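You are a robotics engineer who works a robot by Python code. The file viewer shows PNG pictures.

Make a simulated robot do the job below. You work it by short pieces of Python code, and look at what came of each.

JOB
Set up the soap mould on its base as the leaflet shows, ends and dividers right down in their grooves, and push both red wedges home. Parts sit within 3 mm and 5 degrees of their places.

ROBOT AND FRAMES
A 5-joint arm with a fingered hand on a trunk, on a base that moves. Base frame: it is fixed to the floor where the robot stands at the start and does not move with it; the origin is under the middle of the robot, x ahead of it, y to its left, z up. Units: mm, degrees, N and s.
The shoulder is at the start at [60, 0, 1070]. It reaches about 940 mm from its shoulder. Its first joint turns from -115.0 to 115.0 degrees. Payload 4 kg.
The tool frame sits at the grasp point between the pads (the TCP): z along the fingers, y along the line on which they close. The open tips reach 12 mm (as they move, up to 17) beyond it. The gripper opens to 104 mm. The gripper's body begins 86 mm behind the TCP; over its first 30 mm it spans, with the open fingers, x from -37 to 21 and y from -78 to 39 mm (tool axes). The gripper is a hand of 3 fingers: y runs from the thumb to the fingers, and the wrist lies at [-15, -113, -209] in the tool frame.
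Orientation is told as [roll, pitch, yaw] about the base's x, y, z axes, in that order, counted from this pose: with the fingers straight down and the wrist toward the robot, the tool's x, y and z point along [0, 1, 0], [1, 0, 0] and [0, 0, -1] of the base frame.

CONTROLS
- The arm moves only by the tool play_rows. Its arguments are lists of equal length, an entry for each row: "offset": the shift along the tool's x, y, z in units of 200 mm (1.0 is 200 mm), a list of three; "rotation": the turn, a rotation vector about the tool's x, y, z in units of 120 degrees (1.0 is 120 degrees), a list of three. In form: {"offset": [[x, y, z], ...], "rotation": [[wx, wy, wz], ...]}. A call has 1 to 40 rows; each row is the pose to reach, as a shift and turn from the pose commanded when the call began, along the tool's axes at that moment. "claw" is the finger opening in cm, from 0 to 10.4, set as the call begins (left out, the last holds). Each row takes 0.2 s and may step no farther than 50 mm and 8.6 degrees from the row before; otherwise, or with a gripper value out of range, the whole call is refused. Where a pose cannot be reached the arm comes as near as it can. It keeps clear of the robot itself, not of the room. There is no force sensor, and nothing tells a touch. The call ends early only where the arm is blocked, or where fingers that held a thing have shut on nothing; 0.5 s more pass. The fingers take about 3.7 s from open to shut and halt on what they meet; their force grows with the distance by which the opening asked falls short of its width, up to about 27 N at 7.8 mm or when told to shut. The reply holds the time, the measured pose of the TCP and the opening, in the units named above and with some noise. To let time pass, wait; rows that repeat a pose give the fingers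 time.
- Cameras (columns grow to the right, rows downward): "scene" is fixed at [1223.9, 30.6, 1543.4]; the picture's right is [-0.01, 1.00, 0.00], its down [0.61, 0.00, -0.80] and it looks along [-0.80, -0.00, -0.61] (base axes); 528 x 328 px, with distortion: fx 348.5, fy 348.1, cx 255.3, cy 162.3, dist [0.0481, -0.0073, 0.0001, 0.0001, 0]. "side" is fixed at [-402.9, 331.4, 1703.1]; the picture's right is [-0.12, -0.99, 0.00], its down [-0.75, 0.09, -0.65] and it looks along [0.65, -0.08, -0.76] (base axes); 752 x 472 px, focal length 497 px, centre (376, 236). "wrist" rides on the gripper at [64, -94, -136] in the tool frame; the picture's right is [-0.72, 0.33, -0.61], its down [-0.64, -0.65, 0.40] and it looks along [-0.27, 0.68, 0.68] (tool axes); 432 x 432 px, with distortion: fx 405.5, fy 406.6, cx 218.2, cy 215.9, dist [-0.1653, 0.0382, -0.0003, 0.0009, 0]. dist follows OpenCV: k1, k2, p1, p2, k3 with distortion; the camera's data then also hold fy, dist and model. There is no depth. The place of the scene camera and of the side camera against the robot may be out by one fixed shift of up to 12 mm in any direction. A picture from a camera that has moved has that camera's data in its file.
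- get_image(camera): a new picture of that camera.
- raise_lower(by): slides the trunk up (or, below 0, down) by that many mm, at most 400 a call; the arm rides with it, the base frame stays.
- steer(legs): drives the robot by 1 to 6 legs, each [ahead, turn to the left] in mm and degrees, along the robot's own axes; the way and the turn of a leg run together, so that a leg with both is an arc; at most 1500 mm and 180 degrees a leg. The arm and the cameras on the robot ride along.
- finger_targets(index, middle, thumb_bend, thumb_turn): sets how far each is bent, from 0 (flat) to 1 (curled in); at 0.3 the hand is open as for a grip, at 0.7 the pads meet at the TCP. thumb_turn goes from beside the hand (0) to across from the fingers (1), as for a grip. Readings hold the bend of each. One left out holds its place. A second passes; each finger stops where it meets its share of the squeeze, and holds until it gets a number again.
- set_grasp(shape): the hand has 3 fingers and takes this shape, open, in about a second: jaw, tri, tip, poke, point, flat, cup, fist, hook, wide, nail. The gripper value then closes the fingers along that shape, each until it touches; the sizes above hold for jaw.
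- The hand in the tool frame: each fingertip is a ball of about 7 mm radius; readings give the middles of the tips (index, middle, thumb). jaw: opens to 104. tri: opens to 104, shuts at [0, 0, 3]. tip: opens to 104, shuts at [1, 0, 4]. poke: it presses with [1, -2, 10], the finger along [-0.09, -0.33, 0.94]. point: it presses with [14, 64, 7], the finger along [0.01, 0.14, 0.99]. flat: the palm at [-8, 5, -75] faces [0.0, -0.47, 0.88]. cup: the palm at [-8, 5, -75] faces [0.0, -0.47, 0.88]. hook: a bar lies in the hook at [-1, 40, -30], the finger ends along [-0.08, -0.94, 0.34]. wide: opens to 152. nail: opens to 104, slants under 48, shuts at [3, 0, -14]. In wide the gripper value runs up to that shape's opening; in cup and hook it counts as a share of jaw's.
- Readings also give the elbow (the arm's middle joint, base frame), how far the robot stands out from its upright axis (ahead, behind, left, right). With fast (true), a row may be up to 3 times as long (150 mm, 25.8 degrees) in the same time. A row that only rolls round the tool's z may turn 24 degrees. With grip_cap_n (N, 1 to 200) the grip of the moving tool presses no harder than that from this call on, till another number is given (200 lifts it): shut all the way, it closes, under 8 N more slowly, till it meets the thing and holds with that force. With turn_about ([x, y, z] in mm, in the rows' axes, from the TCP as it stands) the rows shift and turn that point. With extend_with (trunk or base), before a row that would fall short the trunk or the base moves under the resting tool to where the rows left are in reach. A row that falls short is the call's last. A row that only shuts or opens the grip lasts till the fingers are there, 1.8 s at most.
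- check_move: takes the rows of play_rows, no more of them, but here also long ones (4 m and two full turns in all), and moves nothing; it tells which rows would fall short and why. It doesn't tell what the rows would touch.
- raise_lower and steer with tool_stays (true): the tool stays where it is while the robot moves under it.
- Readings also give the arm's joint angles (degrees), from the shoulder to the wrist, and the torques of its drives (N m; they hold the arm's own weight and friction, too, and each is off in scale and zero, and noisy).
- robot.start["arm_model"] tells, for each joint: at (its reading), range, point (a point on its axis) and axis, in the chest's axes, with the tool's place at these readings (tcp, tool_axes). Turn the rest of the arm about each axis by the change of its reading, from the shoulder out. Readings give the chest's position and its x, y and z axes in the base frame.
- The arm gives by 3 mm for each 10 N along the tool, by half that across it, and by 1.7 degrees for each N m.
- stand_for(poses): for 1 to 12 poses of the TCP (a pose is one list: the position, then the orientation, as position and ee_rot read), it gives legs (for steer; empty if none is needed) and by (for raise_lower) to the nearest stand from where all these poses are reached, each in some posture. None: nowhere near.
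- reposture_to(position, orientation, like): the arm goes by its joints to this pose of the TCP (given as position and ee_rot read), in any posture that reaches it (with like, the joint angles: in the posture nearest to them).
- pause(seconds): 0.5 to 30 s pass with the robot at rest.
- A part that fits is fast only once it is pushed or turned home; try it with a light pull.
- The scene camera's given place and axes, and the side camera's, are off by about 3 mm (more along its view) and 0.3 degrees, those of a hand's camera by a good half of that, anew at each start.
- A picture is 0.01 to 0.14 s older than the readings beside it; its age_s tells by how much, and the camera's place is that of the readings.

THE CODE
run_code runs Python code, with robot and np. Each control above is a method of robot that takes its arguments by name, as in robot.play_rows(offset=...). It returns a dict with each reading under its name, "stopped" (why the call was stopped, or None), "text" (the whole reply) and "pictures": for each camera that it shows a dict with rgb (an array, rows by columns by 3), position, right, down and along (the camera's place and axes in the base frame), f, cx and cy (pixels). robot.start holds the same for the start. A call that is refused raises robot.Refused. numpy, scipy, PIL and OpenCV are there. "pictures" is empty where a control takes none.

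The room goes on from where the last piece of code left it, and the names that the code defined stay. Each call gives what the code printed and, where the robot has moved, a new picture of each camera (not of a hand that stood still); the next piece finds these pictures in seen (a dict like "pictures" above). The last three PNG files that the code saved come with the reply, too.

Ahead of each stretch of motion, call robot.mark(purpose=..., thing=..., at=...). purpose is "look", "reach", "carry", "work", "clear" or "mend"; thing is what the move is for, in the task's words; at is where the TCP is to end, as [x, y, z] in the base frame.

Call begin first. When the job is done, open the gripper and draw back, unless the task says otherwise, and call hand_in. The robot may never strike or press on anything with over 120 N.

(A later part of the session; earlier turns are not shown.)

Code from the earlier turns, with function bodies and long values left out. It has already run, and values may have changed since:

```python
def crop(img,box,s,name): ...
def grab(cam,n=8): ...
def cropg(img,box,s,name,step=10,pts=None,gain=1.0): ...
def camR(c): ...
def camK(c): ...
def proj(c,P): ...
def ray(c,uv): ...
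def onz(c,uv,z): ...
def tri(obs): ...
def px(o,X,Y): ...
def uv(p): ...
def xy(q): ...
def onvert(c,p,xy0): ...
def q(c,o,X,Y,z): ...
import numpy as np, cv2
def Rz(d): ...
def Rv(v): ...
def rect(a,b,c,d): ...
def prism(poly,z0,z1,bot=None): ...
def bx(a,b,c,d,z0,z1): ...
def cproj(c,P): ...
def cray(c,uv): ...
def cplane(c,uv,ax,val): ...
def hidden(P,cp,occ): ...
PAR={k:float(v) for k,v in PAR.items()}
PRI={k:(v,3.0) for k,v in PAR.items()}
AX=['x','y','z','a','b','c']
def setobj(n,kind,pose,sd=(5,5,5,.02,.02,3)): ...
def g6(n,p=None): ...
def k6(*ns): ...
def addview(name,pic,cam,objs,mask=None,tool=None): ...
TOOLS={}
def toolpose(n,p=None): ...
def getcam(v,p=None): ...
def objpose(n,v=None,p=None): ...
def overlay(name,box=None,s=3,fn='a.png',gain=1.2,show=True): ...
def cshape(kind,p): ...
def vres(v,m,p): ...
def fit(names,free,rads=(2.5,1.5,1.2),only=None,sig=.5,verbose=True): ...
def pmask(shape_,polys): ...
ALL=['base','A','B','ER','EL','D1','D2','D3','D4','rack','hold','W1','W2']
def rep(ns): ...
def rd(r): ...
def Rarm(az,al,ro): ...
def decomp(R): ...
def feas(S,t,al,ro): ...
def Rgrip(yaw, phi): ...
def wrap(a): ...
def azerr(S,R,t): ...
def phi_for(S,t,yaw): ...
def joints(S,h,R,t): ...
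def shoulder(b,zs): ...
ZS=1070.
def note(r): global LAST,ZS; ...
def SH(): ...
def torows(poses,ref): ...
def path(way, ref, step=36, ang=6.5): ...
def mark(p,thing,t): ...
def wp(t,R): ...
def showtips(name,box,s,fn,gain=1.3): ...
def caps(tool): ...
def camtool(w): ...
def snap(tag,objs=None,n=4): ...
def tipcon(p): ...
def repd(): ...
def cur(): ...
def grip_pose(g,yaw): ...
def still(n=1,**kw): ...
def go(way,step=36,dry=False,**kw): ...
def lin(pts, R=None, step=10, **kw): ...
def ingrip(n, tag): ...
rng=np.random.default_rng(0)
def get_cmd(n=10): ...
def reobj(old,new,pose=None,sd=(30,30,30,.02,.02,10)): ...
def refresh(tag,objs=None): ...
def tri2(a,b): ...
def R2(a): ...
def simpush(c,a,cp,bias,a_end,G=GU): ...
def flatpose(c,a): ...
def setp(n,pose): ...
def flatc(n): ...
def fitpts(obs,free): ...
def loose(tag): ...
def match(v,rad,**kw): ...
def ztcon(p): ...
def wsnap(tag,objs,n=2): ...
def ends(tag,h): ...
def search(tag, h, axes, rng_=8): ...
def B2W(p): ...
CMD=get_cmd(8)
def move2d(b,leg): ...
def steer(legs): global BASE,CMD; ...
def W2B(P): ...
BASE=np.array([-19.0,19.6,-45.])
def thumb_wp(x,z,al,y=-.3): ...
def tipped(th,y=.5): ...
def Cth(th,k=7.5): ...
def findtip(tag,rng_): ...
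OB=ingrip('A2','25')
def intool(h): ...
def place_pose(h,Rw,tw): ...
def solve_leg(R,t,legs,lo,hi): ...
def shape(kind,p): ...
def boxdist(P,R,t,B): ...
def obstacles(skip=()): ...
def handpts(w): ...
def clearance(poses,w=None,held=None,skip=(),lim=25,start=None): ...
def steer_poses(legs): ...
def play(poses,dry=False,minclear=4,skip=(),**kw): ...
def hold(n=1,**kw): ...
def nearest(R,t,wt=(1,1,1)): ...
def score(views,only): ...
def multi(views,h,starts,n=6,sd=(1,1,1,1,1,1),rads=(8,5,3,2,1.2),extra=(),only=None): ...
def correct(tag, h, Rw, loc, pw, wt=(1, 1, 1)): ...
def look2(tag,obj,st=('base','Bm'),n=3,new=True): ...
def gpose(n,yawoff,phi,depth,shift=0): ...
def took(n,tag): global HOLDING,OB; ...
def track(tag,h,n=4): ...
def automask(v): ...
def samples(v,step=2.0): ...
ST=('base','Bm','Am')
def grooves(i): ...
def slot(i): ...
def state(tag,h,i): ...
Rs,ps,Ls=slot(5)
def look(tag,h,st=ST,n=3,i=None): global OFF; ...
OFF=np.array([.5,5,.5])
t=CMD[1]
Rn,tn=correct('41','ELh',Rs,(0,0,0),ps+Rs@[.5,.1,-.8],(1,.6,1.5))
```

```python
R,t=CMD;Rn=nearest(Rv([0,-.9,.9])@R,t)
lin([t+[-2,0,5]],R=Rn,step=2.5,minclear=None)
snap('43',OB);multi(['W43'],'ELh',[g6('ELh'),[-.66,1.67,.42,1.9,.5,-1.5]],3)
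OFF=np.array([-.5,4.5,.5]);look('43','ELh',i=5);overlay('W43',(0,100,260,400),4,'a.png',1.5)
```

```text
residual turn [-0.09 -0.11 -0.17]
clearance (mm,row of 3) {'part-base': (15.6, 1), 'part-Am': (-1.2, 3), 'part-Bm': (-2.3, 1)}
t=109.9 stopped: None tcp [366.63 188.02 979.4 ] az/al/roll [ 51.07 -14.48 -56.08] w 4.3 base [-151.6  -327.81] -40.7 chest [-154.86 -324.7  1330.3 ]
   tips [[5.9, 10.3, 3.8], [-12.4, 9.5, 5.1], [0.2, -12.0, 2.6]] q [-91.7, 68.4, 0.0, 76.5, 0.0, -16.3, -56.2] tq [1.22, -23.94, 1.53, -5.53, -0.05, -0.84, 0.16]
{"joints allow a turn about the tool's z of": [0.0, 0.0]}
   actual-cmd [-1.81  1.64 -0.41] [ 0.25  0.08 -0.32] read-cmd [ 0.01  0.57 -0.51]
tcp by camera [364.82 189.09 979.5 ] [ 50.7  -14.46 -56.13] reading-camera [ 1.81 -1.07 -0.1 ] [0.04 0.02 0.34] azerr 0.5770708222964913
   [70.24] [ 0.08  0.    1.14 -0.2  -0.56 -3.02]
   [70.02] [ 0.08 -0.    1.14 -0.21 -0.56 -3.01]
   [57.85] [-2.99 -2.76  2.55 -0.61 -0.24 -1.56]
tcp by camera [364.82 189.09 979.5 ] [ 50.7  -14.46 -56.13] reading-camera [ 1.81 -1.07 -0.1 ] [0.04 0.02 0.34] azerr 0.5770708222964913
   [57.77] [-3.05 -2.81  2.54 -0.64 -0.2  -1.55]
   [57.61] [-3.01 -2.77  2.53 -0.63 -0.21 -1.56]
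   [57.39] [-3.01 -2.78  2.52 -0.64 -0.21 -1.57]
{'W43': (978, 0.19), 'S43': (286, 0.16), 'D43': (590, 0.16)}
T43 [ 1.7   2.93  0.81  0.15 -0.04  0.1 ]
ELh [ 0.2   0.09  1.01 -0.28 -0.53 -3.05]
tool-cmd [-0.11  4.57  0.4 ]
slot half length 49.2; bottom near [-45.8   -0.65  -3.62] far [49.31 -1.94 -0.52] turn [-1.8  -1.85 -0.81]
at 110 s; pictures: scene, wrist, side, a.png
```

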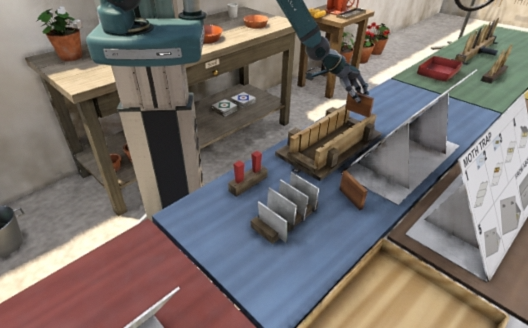

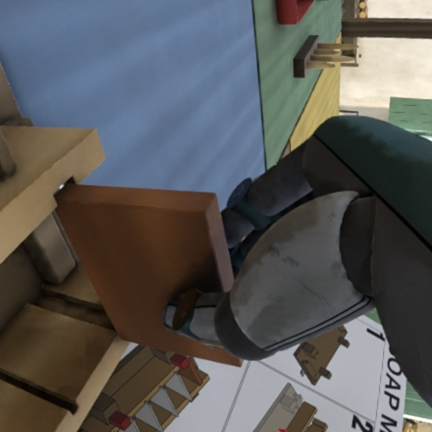

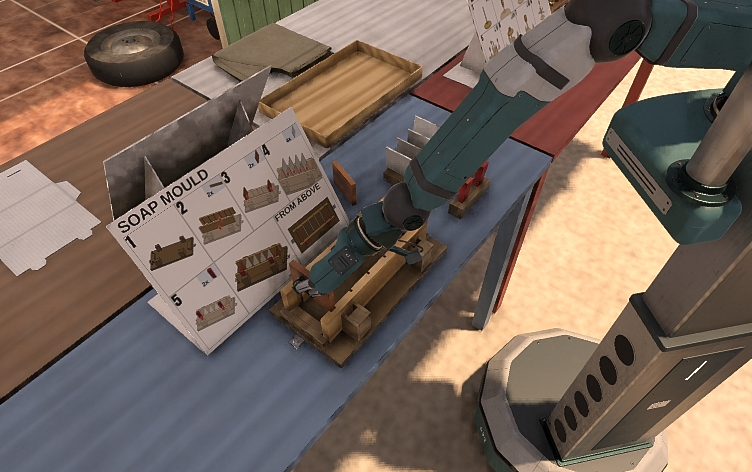

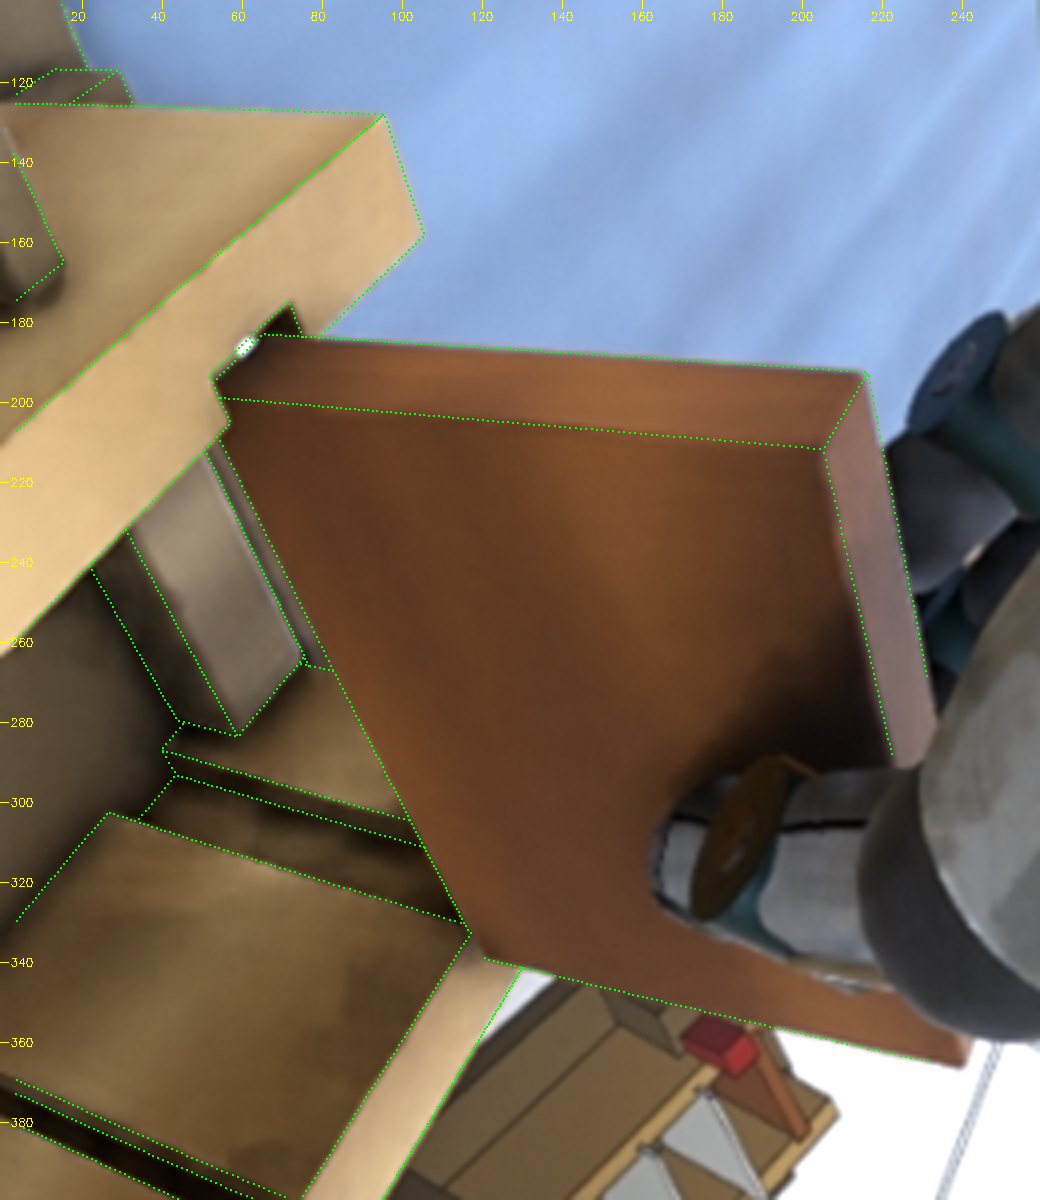

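```python
Rn,tn=correct('43','ELh',Rs@Rv([-1.6,0,.2]),(47.6,0,0),ps+Rs@[47.5,.4,1.2],(1,.1,1))
lin([tn],R=Rn,step=2,minclear=None)
def look(tag,h,st=ST,n=3,i=None,starts=()):
    global OFF
    snap(tag,OB);loose(tag);V=[k+tag for k in 'WSD'];Tn='T'+tag
    setp(Tn,[*((CMD[1]+OFF-TOOLS[Tn][1])),0,0,0]);PRI.update({Tn+'.'+a:(PRI[Tn+'.'+a][0],s) for a,s in zip(AX,(1.5,1.5,1.5,.25,.25,.25))})
    fit(V[:1],k6(Tn),rads=(8,5,3,2),only=list(st),verbose=False)
    if h:
        g0=g6(h);res=[]
        for j,(g,rads) in enumerate([(g0,(3,2,1.2))]+[(np.array(s_)+rng.normal(size=6)*(k>0),(8,5,3,2,1.2)) for s_ in [g0,*starts] for k in range(n)]):
            PAR.update(zip(k6(h),g));fit(V[:1],k6(h),rads=rads,only=[h],verbose=False);res.append((score(V,[h]).sum(),g6(h)))
        res.sort(key=lambda x:-x[0]);PAR.update(zip(k6(h),res[0][1]));print('  scores',np.array([r_[0] for r_ in res]))
    fit(V,k6(Tn,*([h] if h else [])),rads=(2,1.5,1.2),only=list(st)+[h]);rep([Tn]+([h] if h else []))
    OFF=toolpose(Tn)[1]-CMD[1];print('tool-cmd',OFF)
    if i is not None: state(tag,h,i)
look('44','ELh',i=5);overlay('W44',(0,100,260,400),4,'a.png',1.5)
```

```text
azerr -2.791131745209043
   residual turn [-0.02 -2.87 -0.04] shift [-2.71  1.41  0.86]
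clearance (mm,row of 2) {'part-base': (17.7, 2), 'part-Am': (-3.8, 2), 'part-Bm': (0.2, 1)}
t=110.6 stopped: None tcp [365.43 188.66 980.2 ] az/al/roll [ 51.06 -14.92 -57.29] w 4.1 base [-151.67 -327.74] -40.7 chest [-154.79 -324.63 1330.3 ]
   tips [[5.9, 10.3, 3.8], [-11.3, 10.7, 4.5], [0.2, -12.0, 2.6]] q [-91.9, 68.2, 0.0, 77.1, 0.0, -17.1, -57.2] tq [0.59, -23.7, 1.13, -5.35, -0.05, -1.03, 0.14]
{"joints allow a turn about the tool's z of": [0.0, 0.0]}
   actual-cmd [-1.87  1.21 -0.46] [-0.15  0.14 -0.28] read-cmd [ 1.52 -0.21 -0.57]
tcp by camera [362.05 190.07 980.31] [ 50.98 -14.84 -57.27] reading-camera [ 3.39 -1.41 -0.11] [ 0.05 -0.06  0.09] azerr 0.5719559421060012
  scores [95.25 95.   94.85 94.06]
{'W44': (973, 0.2), 'S44': (288, 0.16), 'D44': (588, 0.15)}
T44 [2.03 2.98 1.39 0.22 0.03 0.01]
ELh [ 0.38  0.46  0.86 -0.11 -0.17 -2.97]
tool-cmd [0.16 4.19 0.93]
slot half length 49.2; bottom near [-47.2   -0.2   -2.79] far [47.89  0.1   1.16] turn [-1.81 -2.38  0.14]
at 111 s; pictures: scene, wrist, side, a.png
```

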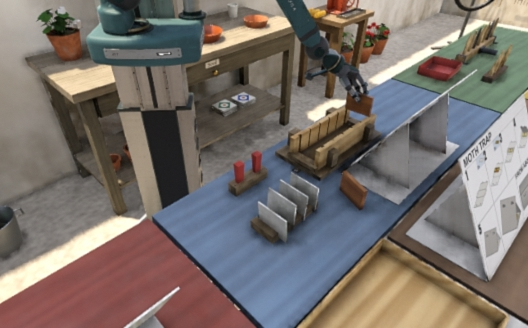

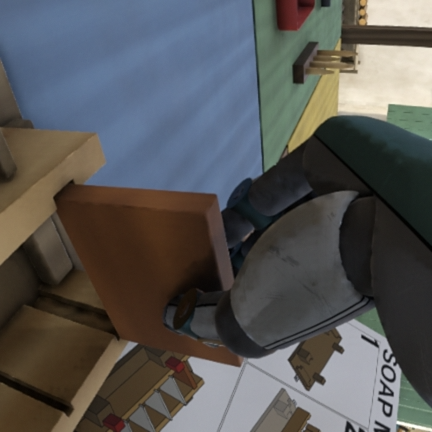

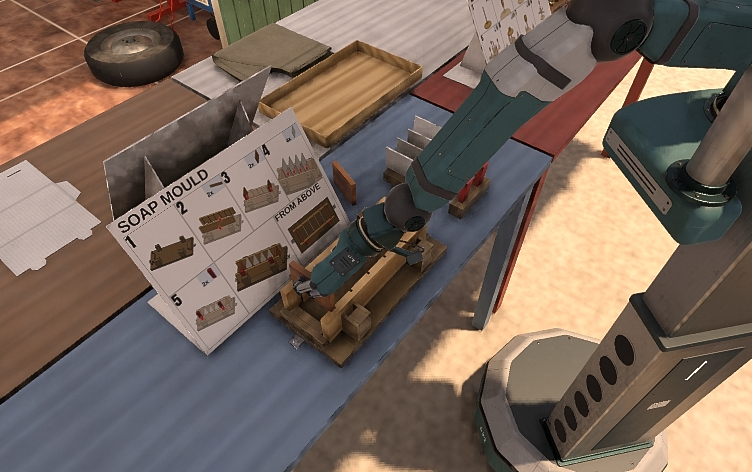

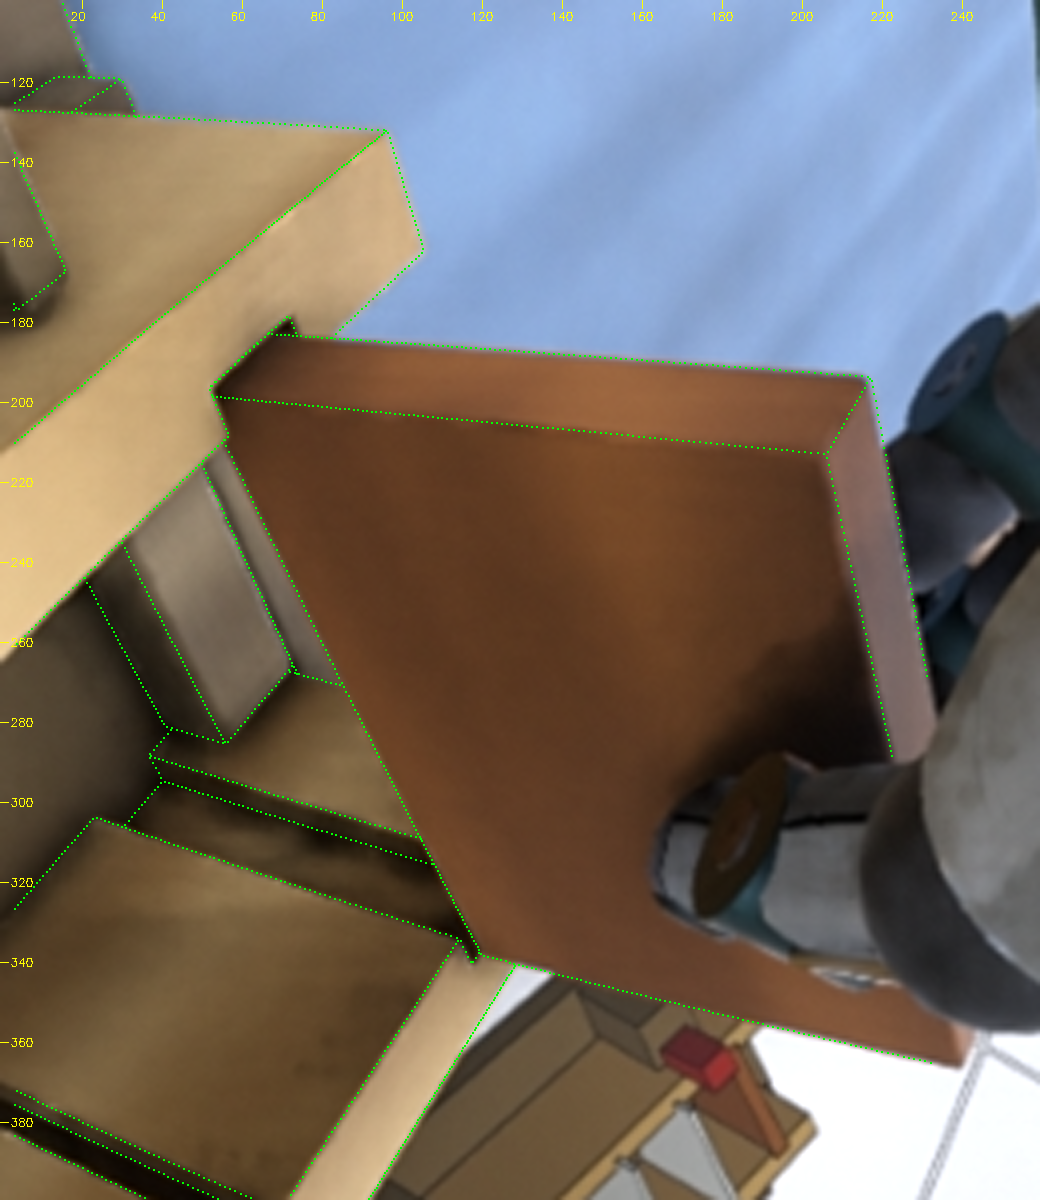

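```python
t=CMD[1]
lin([t+[0,0,-6],t+[.8,-.7,-30]],step=5,minclear=None)
look('45','ELh',i=5);overlay('W45',(0,100,260,400),4,'a.png',1.5)
```

```text
clearance (mm,row of 7) {'part-base': (10.6, 7), 'part-Am': (-3.8, 7), 'part-Bm': (-3.5, 7)}
t=112.5 stopped: None tcp [365.01 187.24 951.1 ] az/al/roll [ 51.06 -14.92 -57.29] w 4.1 base [-151.67 -327.74] -40.7 chest [-154.79 -324.63 1330.3 ]
   tips [[5.9, 10.3, 3.8], [-11.3, 10.7, 4.5], [0.2, -12.0, 2.6]] q [-91.8, 72.6, 0.0, 73.9, 0.0, -18.3, -57.3] tq [0.71, -24.21, 0.88, -5.42, -0.05, -1.01, 0.09]
{"joints allow a turn about the tool's z of": [0.0, 0.0]}
   actual-cmd [-2.01  1.61 -0.92] [-0.04  0.16 -0.31] read-cmd [ 0.29 -0.92  0.33]
tcp by camera [362.71 189.77 949.85] [ 51.01 -14.92 -57.16] reading-camera [ 2.3  -2.53  1.25] [-0.06 -0.08  0.12] azerr 0.44326849935052337
  scores [63.01 62.76 62.31 45.61]
{'W45': (1033, 0.18), 'S45': (279, 0.16), 'D45': (570, 0.16)}
T45 [ 2.52  3.13  1.48  0.06  0.07 -0.02]
ELh [-0.41 -0.01  0.91 -0.65  0.71 -3.26]
tool-cmd [0.51 4.74 0.56]
slot half length 49.2; bottom near [-46.89  -0.61 -32.36] far [ 48.25  -0.92 -29.93] turn [-2.43 -1.46 -0.22]
at 112 s; pictures: scene, wrist, side, a.png
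```

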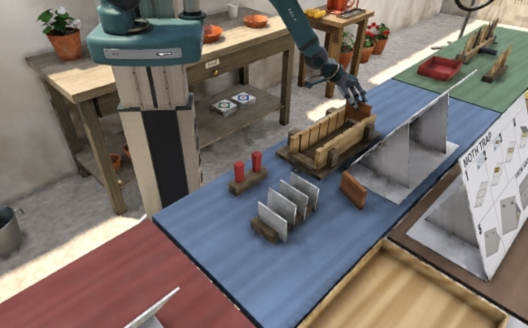

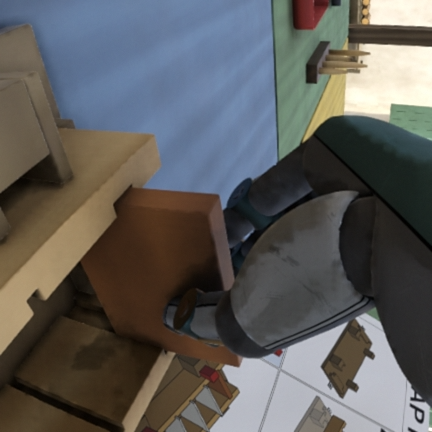

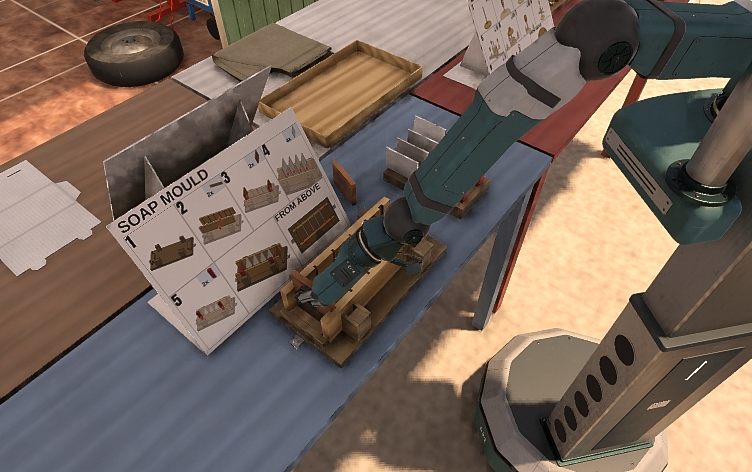

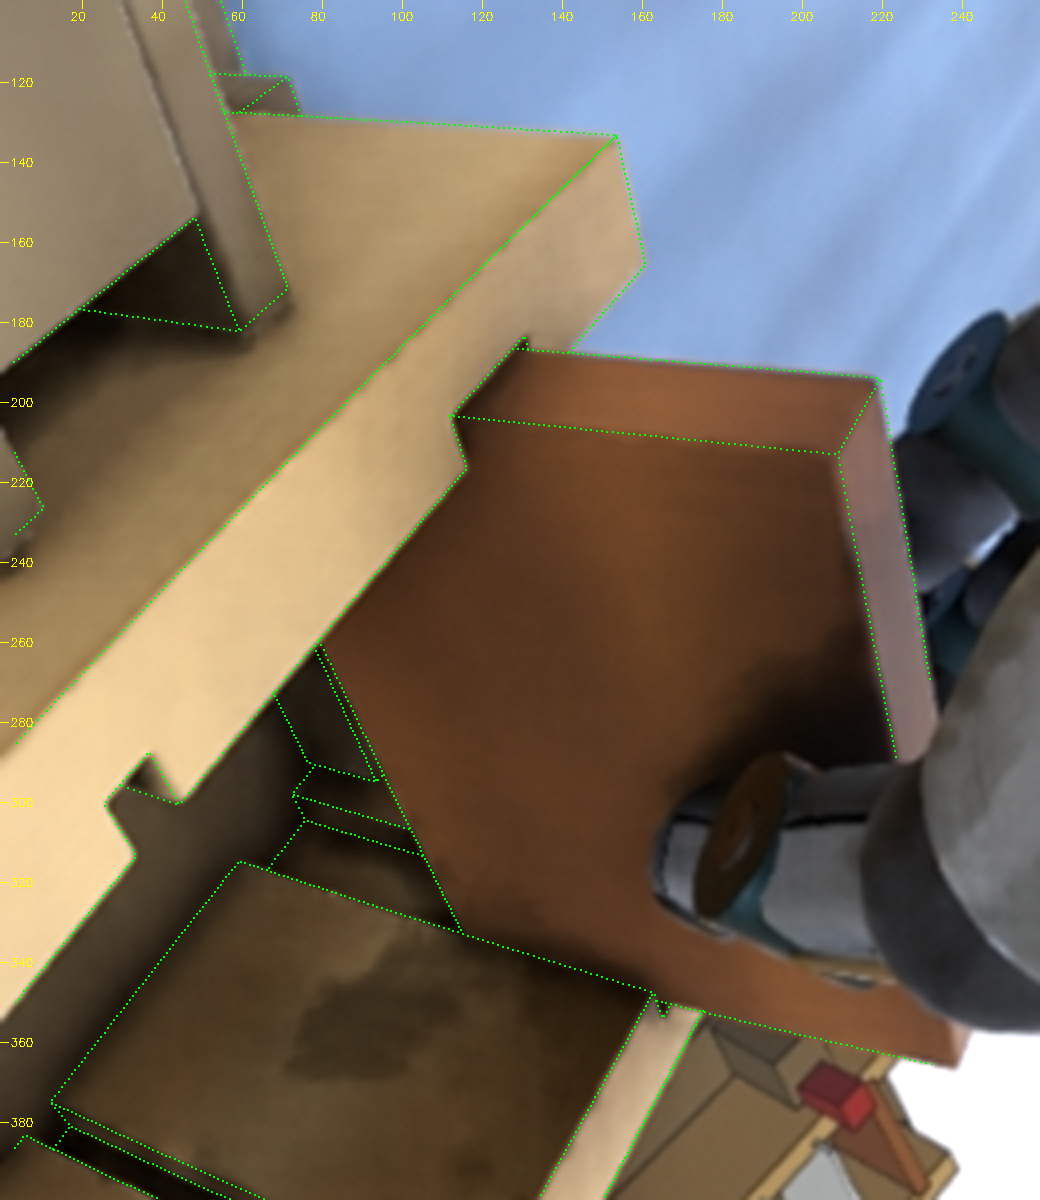

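```python
t=CMD[1]
lin([t+[.6,-1.2,-30],t+[.6,-1.2,-39.5]],step=6,minclear=None)
look('46','ELh',i=5);overlay('W46',None,2,'a.png',1.5)
```

```text
clearance (mm,row of 8) {'hand-Am': (-4.0, 8), 'part-base': (-2.6, 8), 'part-Am': (-4.3, 6), 'part-Bm': (-5.5, 6), 'part-table': (14.9, 8)}
t=114.6 stopped: None tcp [365.22 186.18 912.1 ] az/al/roll [ 51.17 -14.79 -57.1 ] w 5.9 base [-151.6  -327.81] -40.7 chest [-154.71 -324.7  1330.3 ]
   tips [[5.9, 10.3, 3.8], [-11.4, 10.0, 3.5], [0.2, -12.0, 2.6]] q [-91.8, 78.3, 0.0, 69.5, 0.0, -19.7, -57.2] tq [0.32, -21.87, 1.12, -3.81, 0.03, -0.44, 0.11]
{"joints allow a turn about the tool's z of": [0.0, 0.0]}
   actual-cmd [-3.05  1.22  1.23] [-0.04  0.14 -0.45] read-cmd [-0.09 -0.78  0.83]
tcp by camera [362.26 188.19 912.51] [ 50.86 -14.93 -57.19] reading-camera [ 2.96 -2.   -0.41] [-0.07  0.15  0.25] azerr 0.5750172099309339
  scores [33.62 33.11 29.46 24.64]
{'W46': (882, 0.35), 'S46': (272, 0.16), 'D46': (542, 0.15)}
T46 [2.6  3.58 0.04 0.1  0.09 0.11]
ELh [-0.03  0.27  1.95  0.75  2.63 -1.49]
tool-cmd [-0.45  4.8   1.27]
slot half length 49.2; bottom near [-46.92  -2.81 -68.46] far [ 48.21  -0.26 -69.33] turn [-1.07  0.51  1.54]
at 115 s; pictures: scene, wrist, side, a.png
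```

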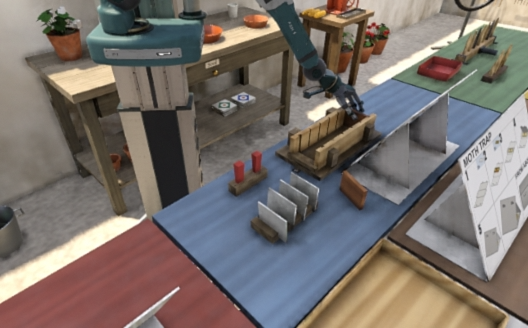

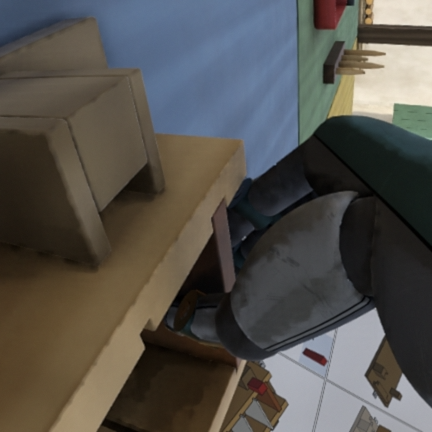

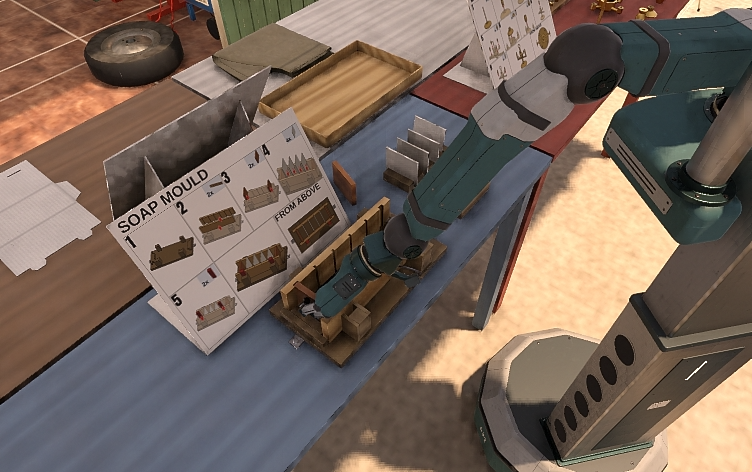

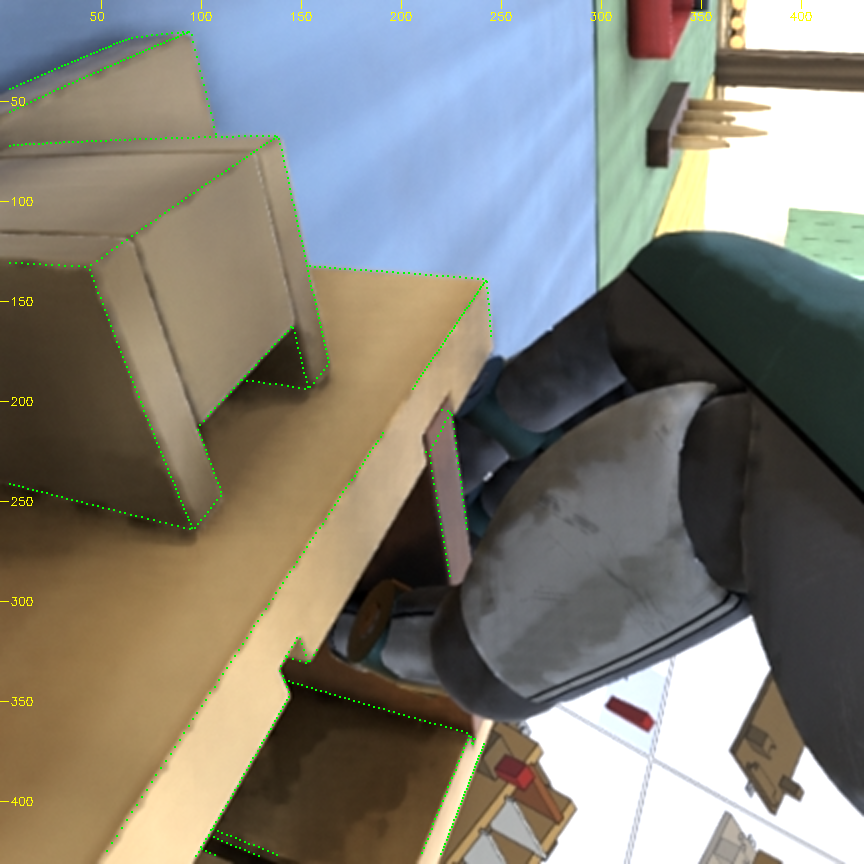

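```python
P_,Rr_=handpts(6);R,t=toolpose('T46');d=boxdist(P_@R.T+t,*obstacles()['Am'])-Rr_;j=np.argsort(d)[:4];print(P_[j],Rr_[j],d[j])
def seat(old,new,i):
    Rs,ps,Ls=slot(i);reobj(old,new,[*(ps-[0,0,PAR['Sh']]),0,0,np.degrees(np.arctan2(Rs[1,0],Rs[0,0]))],(2,1,3,1,2,1))
HOLDING=None;seat('EL','E5',5)
mark('clear','end of the mould',CMD[1]+[0,0,110])
hold(claw=2.6)
lin([CMD[1]+[3,0,12],CMD[1]+[4,0,40],CMD[1]+[4,0,110]],step=35,minclear=None)
gE=g6('ER');RE,tE,g=gpose('ER',90,-37,16,3)
L=solve_leg(RE,tE,lambda d:[[0,-56],[d,33]],0,300);clearance(steer_poses(L),lim=60)
OB=ALL;look('47',None);fit(['S47','D47'],k6('E5','Am','Bm'),rads=(1.5,1.2),only=['E5','Am','Bm']);print(W2B(ends('47','E5'))[1::2],W2B(ends('47','Am'))[4:])
overlay('D47',(250,230,380,360),8,'c.png',1.5)
```

```text
[[ 12.    30.27 -40.  ]
 [ 12.    30.93 -36.  ]
 [ 12.    29.61 -44.  ]
 [ 12.    31.59 -32.  ]] [11. 11. 11. 11.] [-3.22 -2.53 -1.93 -0.25]
t=115.7 stopped: None tcp [364.58 186.68 911.6 ] az/al/roll [ 51.16 -14.78 -57.28] w 23.0 base [-151.67 -327.74] -40.7 chest [-154.79 -324.63 1330.3 ]
   tips [[5.8, 20.1, 4.9], [-11.5, 20.0, 4.4], [-0.8, -21.0, 2.2]] q [-91.8, 78.3, 0.0, 69.5, 0.0, -19.7, -57.3] tq [0.63, -23.83, 1.44, -4.82, -0.02, -0.87, 0.13]
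{"joints allow a turn about the tool's z of": [0.0, 0.0]}
   actual-cmd [-3.43  0.95  0.55] [-0.14  0.15 -0.39] read-cmd [-0.73 -0.29  0.33]
clearance (mm,row of 4) {'hand-Am': (0.8, 1), 'hand-Bm': (23.2, 1), 'hand-E5': (2.2, 2)}
t=117.6 stopped: None tcp [ 367.2   187.03 1022.8 ] az/al/roll [ 50.85 -14.91 -57.46] w 23.0 base [-151.67 -327.74] -40.7 chest [-154.79 -324.63 1330.3 ]
   tips [[5.8, 20.1, 4.9], [-11.5, 20.0, 4.4], [-0.8, -21.0, 2.2]] q [-91.6, 62.5, 0.0, 80.5, 0.0, -15.0, -57.4] tq [0.38, -23.04, 1.35, -4.8, -0.08, -0.88, 0.08]
{"joints allow a turn about the tool's z of": [0.0, 0.0]}
   actual-cmd [-3.93  1.22  1.48] [-0.06  0.02 -0.37] read-cmd [-2.11  0.07  1.53]
legs [[0, -56], [127.70026209444372, 33]] base [-131.59 -448.83  -63.77] joints [-95.11  87.51  49.73  -7.61 -51.39 661.02]
base centre to nearest table leg 364 end tcp [ 549.02 -181.88 1021.27]
clearance (mm,row of 27) {'hand-leaf': (27.4, 7)}
tcp by camera [ 365.38  188.19 1022.75] [ 50.85 -14.99 -57.32] reading-camera [ 1.82 -1.16  0.05] [-0.13 -0.04  0.08] azerr 0.3493663295123497
{'W47': (310, 0.15), 'S47': (284, 0.16), 'D47': (571, 0.18)}
T47 [ 2.37  2.64 -0.06  0.25  0.1   0.15]
tool-cmd [-1.56  3.86  1.42]
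{'S47': (128, 0.14), 'D47': (187, 0.08)}
[[-48.7  123.8   70.61]
 [-48.82 135.07  70.63]
 [ 46.46 124.79  70.34]
 [ 46.35 136.07  70.36]] [[ -43.82 -160.43    0.71]
 [ -43.8  -160.43   70.42]
 [ -44.88  160.1     0.68]
 [ -44.86  160.1    70.4 ]]
at 118 s; pictures: scene, wrist, side, c.png
```

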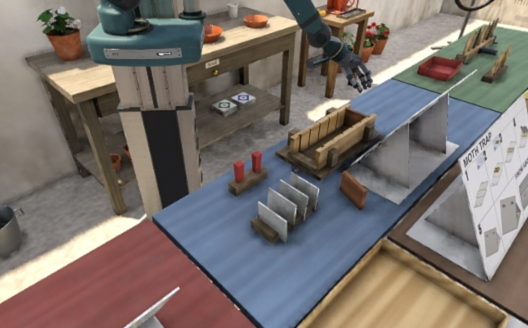

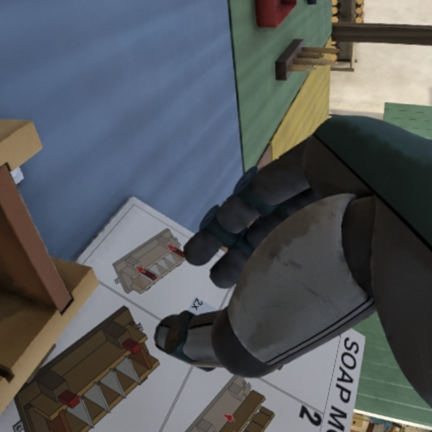

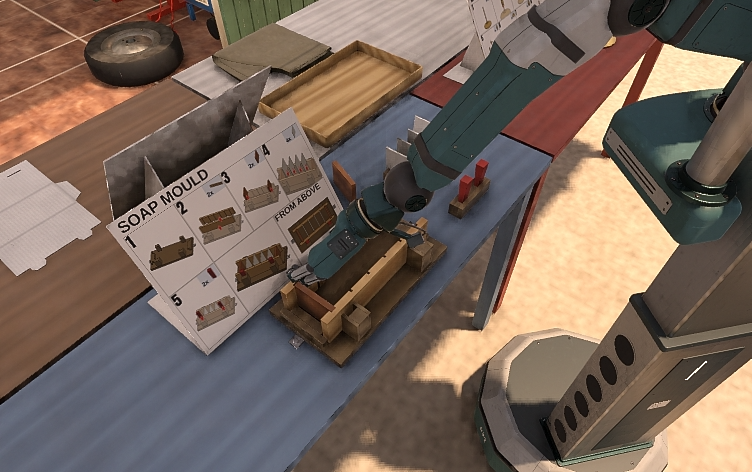

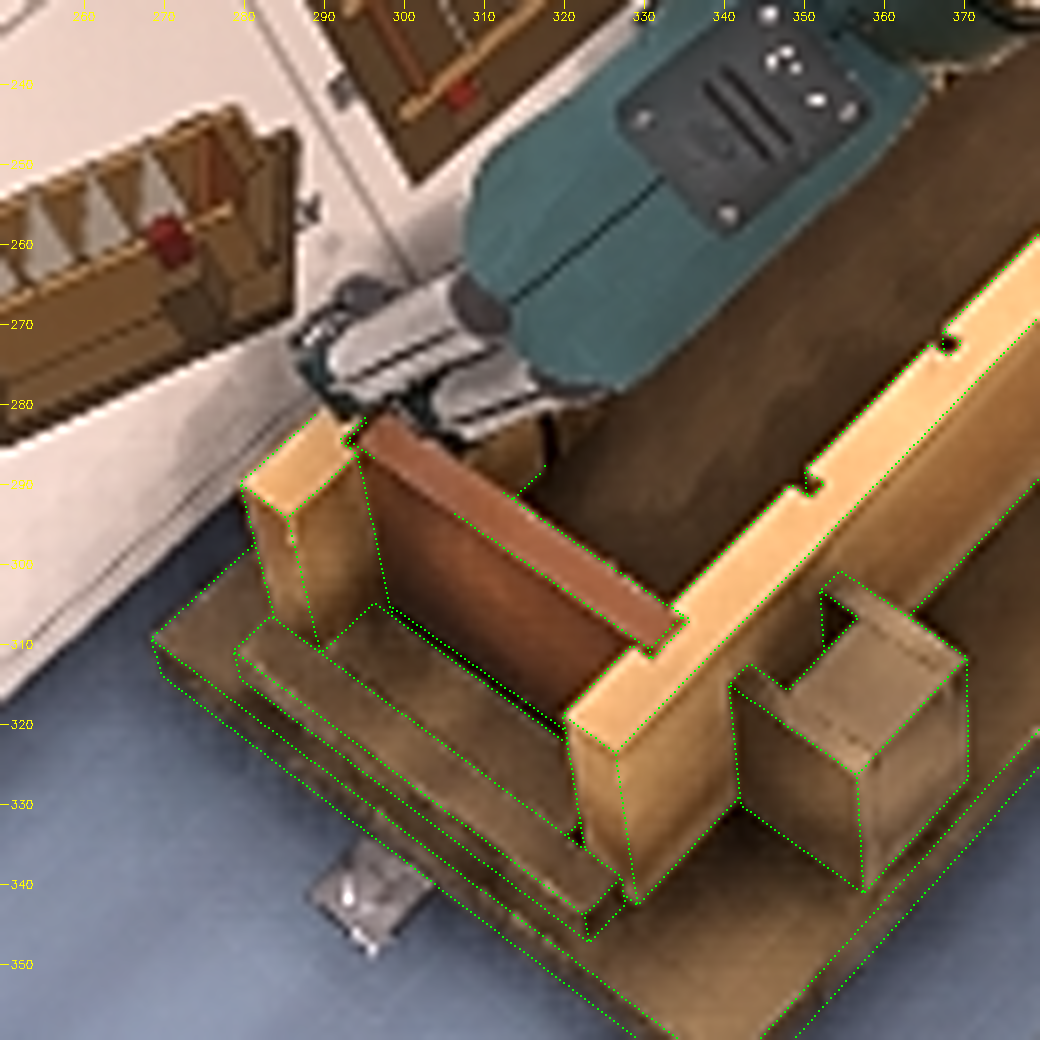

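```python
import inspect
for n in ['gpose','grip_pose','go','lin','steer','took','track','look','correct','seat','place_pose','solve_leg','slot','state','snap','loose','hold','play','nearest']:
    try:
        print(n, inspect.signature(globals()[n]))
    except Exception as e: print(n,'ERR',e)
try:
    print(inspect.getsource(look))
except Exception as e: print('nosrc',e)
print(BASE,ZS,CMD,OFF)
print({k:round(v,1) for k,v in PAR.items() if not k.startswith('T')})
from PIL import Image
for c in ['scene','side','wrist']:
    p=robot.get_image(camera=c)['pictures'][c]
    im=Image.fromarray(p['rgb']); im=im.resize((im.width*2,im.height*2),Image.LANCZOS); im.save(f'/tmp/{c}.png')
```

```text
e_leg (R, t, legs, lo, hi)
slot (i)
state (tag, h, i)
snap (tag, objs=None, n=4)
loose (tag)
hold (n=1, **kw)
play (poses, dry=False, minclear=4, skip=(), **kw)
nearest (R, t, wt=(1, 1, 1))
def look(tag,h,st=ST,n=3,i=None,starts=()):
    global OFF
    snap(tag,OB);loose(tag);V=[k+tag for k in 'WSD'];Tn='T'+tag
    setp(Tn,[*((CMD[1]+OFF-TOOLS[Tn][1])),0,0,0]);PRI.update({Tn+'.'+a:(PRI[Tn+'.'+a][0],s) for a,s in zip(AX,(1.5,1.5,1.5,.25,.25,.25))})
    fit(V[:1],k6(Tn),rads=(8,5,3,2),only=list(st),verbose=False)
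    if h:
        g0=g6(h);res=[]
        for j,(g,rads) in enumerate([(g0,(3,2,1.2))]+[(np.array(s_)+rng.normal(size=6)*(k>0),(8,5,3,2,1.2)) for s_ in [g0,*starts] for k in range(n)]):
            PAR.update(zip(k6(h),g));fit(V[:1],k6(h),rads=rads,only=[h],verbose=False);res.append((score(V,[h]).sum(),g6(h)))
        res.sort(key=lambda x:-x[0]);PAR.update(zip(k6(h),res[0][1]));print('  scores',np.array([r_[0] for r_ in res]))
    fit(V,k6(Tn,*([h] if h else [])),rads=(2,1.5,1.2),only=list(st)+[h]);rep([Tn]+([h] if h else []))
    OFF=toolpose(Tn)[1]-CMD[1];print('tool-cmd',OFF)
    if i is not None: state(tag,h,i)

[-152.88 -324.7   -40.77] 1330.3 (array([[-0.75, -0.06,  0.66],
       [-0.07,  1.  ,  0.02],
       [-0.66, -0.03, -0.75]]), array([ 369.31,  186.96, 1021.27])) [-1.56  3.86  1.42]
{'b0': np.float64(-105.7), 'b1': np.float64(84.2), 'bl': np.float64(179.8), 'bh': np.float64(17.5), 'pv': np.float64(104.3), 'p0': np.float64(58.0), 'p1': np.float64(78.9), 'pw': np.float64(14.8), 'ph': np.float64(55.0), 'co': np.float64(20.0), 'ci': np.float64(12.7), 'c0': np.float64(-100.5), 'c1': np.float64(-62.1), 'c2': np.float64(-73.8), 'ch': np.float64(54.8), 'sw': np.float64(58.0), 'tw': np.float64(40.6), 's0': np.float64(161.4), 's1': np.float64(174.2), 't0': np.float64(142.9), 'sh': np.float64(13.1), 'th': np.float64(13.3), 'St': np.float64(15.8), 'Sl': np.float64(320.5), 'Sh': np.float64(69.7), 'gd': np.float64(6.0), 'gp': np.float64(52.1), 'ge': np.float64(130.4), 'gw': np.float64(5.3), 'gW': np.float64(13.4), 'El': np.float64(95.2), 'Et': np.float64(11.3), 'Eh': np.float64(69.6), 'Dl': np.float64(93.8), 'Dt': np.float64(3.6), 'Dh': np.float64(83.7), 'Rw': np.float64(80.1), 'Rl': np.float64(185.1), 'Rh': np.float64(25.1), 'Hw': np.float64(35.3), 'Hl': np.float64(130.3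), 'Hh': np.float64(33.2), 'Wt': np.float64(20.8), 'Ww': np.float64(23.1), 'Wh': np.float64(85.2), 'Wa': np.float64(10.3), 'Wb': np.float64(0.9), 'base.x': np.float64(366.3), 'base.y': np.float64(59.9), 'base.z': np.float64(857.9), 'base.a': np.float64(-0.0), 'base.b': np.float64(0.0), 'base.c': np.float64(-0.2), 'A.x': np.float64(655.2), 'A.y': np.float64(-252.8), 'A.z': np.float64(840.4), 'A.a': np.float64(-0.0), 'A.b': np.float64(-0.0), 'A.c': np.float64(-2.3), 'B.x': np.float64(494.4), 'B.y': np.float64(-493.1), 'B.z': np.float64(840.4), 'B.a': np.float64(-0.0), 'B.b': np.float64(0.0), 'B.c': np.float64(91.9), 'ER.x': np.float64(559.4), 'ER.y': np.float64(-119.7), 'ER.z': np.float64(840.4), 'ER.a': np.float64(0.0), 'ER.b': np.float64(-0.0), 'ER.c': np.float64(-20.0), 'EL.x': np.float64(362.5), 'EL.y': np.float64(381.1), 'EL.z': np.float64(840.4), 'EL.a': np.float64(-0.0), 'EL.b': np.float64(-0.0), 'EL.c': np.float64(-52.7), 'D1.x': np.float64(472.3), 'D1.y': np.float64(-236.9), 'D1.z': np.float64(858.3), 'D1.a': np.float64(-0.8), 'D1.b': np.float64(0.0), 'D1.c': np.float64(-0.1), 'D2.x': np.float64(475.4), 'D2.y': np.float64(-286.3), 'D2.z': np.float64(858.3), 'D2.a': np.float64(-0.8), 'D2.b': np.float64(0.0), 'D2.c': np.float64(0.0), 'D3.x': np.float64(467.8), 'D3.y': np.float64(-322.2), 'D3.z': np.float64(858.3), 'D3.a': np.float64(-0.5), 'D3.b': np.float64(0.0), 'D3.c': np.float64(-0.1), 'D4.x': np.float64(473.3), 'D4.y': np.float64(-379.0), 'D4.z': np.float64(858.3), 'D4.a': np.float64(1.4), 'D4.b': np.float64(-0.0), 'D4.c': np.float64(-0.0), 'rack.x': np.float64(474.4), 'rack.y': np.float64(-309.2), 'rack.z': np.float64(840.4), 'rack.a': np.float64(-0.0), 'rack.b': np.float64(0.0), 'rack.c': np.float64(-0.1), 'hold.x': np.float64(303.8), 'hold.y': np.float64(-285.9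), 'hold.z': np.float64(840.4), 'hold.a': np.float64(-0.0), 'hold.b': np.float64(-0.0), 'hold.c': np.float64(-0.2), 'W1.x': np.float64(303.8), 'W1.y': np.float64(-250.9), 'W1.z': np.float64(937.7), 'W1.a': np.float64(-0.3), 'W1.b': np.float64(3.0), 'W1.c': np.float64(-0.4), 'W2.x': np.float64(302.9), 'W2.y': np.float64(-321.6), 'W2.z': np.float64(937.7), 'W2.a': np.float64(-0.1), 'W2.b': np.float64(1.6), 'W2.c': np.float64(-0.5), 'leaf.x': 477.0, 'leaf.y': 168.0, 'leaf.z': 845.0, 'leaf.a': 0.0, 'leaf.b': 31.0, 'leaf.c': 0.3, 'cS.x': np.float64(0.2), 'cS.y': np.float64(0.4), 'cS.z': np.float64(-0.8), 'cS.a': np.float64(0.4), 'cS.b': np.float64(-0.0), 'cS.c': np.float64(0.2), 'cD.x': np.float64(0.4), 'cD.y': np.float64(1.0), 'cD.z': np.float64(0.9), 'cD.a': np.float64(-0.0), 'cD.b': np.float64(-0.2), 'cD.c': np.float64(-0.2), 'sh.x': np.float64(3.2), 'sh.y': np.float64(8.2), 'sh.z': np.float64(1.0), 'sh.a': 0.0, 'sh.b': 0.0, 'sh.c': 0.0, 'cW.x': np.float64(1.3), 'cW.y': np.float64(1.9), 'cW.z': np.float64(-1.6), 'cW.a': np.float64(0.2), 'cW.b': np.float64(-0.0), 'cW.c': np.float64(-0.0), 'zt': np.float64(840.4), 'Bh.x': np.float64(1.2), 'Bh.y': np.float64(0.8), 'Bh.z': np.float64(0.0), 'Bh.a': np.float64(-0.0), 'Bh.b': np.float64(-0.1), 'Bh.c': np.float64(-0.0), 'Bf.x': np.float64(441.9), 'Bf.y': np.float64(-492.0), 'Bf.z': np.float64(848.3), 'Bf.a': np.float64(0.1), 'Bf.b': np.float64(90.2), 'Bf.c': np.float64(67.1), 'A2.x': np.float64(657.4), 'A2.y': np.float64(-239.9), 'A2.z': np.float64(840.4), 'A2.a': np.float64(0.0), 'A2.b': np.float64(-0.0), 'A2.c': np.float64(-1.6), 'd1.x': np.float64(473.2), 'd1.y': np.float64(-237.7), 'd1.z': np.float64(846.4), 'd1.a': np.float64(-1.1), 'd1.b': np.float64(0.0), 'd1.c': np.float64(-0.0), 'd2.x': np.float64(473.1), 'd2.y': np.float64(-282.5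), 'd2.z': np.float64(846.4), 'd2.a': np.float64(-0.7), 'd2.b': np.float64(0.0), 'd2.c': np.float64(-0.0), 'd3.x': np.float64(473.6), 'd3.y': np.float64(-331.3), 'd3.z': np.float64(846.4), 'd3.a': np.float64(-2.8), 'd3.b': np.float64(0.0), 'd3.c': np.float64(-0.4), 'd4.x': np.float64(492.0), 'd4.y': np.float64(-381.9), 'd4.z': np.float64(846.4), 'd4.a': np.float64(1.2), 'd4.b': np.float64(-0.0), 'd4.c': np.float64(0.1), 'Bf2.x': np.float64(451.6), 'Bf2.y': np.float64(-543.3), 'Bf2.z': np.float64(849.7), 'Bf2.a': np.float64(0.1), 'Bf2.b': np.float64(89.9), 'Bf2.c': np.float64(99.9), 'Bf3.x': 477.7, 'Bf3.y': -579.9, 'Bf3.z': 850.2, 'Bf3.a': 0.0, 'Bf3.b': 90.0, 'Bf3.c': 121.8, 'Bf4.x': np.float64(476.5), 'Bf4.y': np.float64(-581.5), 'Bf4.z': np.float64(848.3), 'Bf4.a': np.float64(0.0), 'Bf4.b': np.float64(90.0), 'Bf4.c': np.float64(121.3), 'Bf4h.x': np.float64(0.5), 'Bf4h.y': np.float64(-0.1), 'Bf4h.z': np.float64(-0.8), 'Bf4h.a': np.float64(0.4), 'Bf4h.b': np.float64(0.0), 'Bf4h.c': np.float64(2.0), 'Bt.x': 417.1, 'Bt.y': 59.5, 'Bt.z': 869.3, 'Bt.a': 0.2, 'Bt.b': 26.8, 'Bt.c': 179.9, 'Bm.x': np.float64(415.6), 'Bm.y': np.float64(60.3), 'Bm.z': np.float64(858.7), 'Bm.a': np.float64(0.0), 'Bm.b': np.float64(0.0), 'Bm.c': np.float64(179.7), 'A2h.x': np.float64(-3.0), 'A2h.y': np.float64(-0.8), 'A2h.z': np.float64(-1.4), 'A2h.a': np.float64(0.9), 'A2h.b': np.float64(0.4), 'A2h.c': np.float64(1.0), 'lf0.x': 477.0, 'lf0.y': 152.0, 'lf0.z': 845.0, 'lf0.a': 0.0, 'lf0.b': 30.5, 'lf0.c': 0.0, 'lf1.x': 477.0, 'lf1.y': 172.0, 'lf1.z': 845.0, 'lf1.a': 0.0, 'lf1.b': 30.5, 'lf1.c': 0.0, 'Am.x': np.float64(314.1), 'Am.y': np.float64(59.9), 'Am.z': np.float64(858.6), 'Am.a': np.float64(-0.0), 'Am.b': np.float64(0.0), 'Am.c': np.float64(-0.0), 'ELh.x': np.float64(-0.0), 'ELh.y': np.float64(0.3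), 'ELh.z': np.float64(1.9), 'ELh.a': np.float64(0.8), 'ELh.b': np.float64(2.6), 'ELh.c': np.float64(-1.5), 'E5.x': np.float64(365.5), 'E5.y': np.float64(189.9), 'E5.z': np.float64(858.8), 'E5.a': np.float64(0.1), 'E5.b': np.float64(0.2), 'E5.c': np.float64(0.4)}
at 118 s; pictures: scene.png, side.png, wrist.png
```

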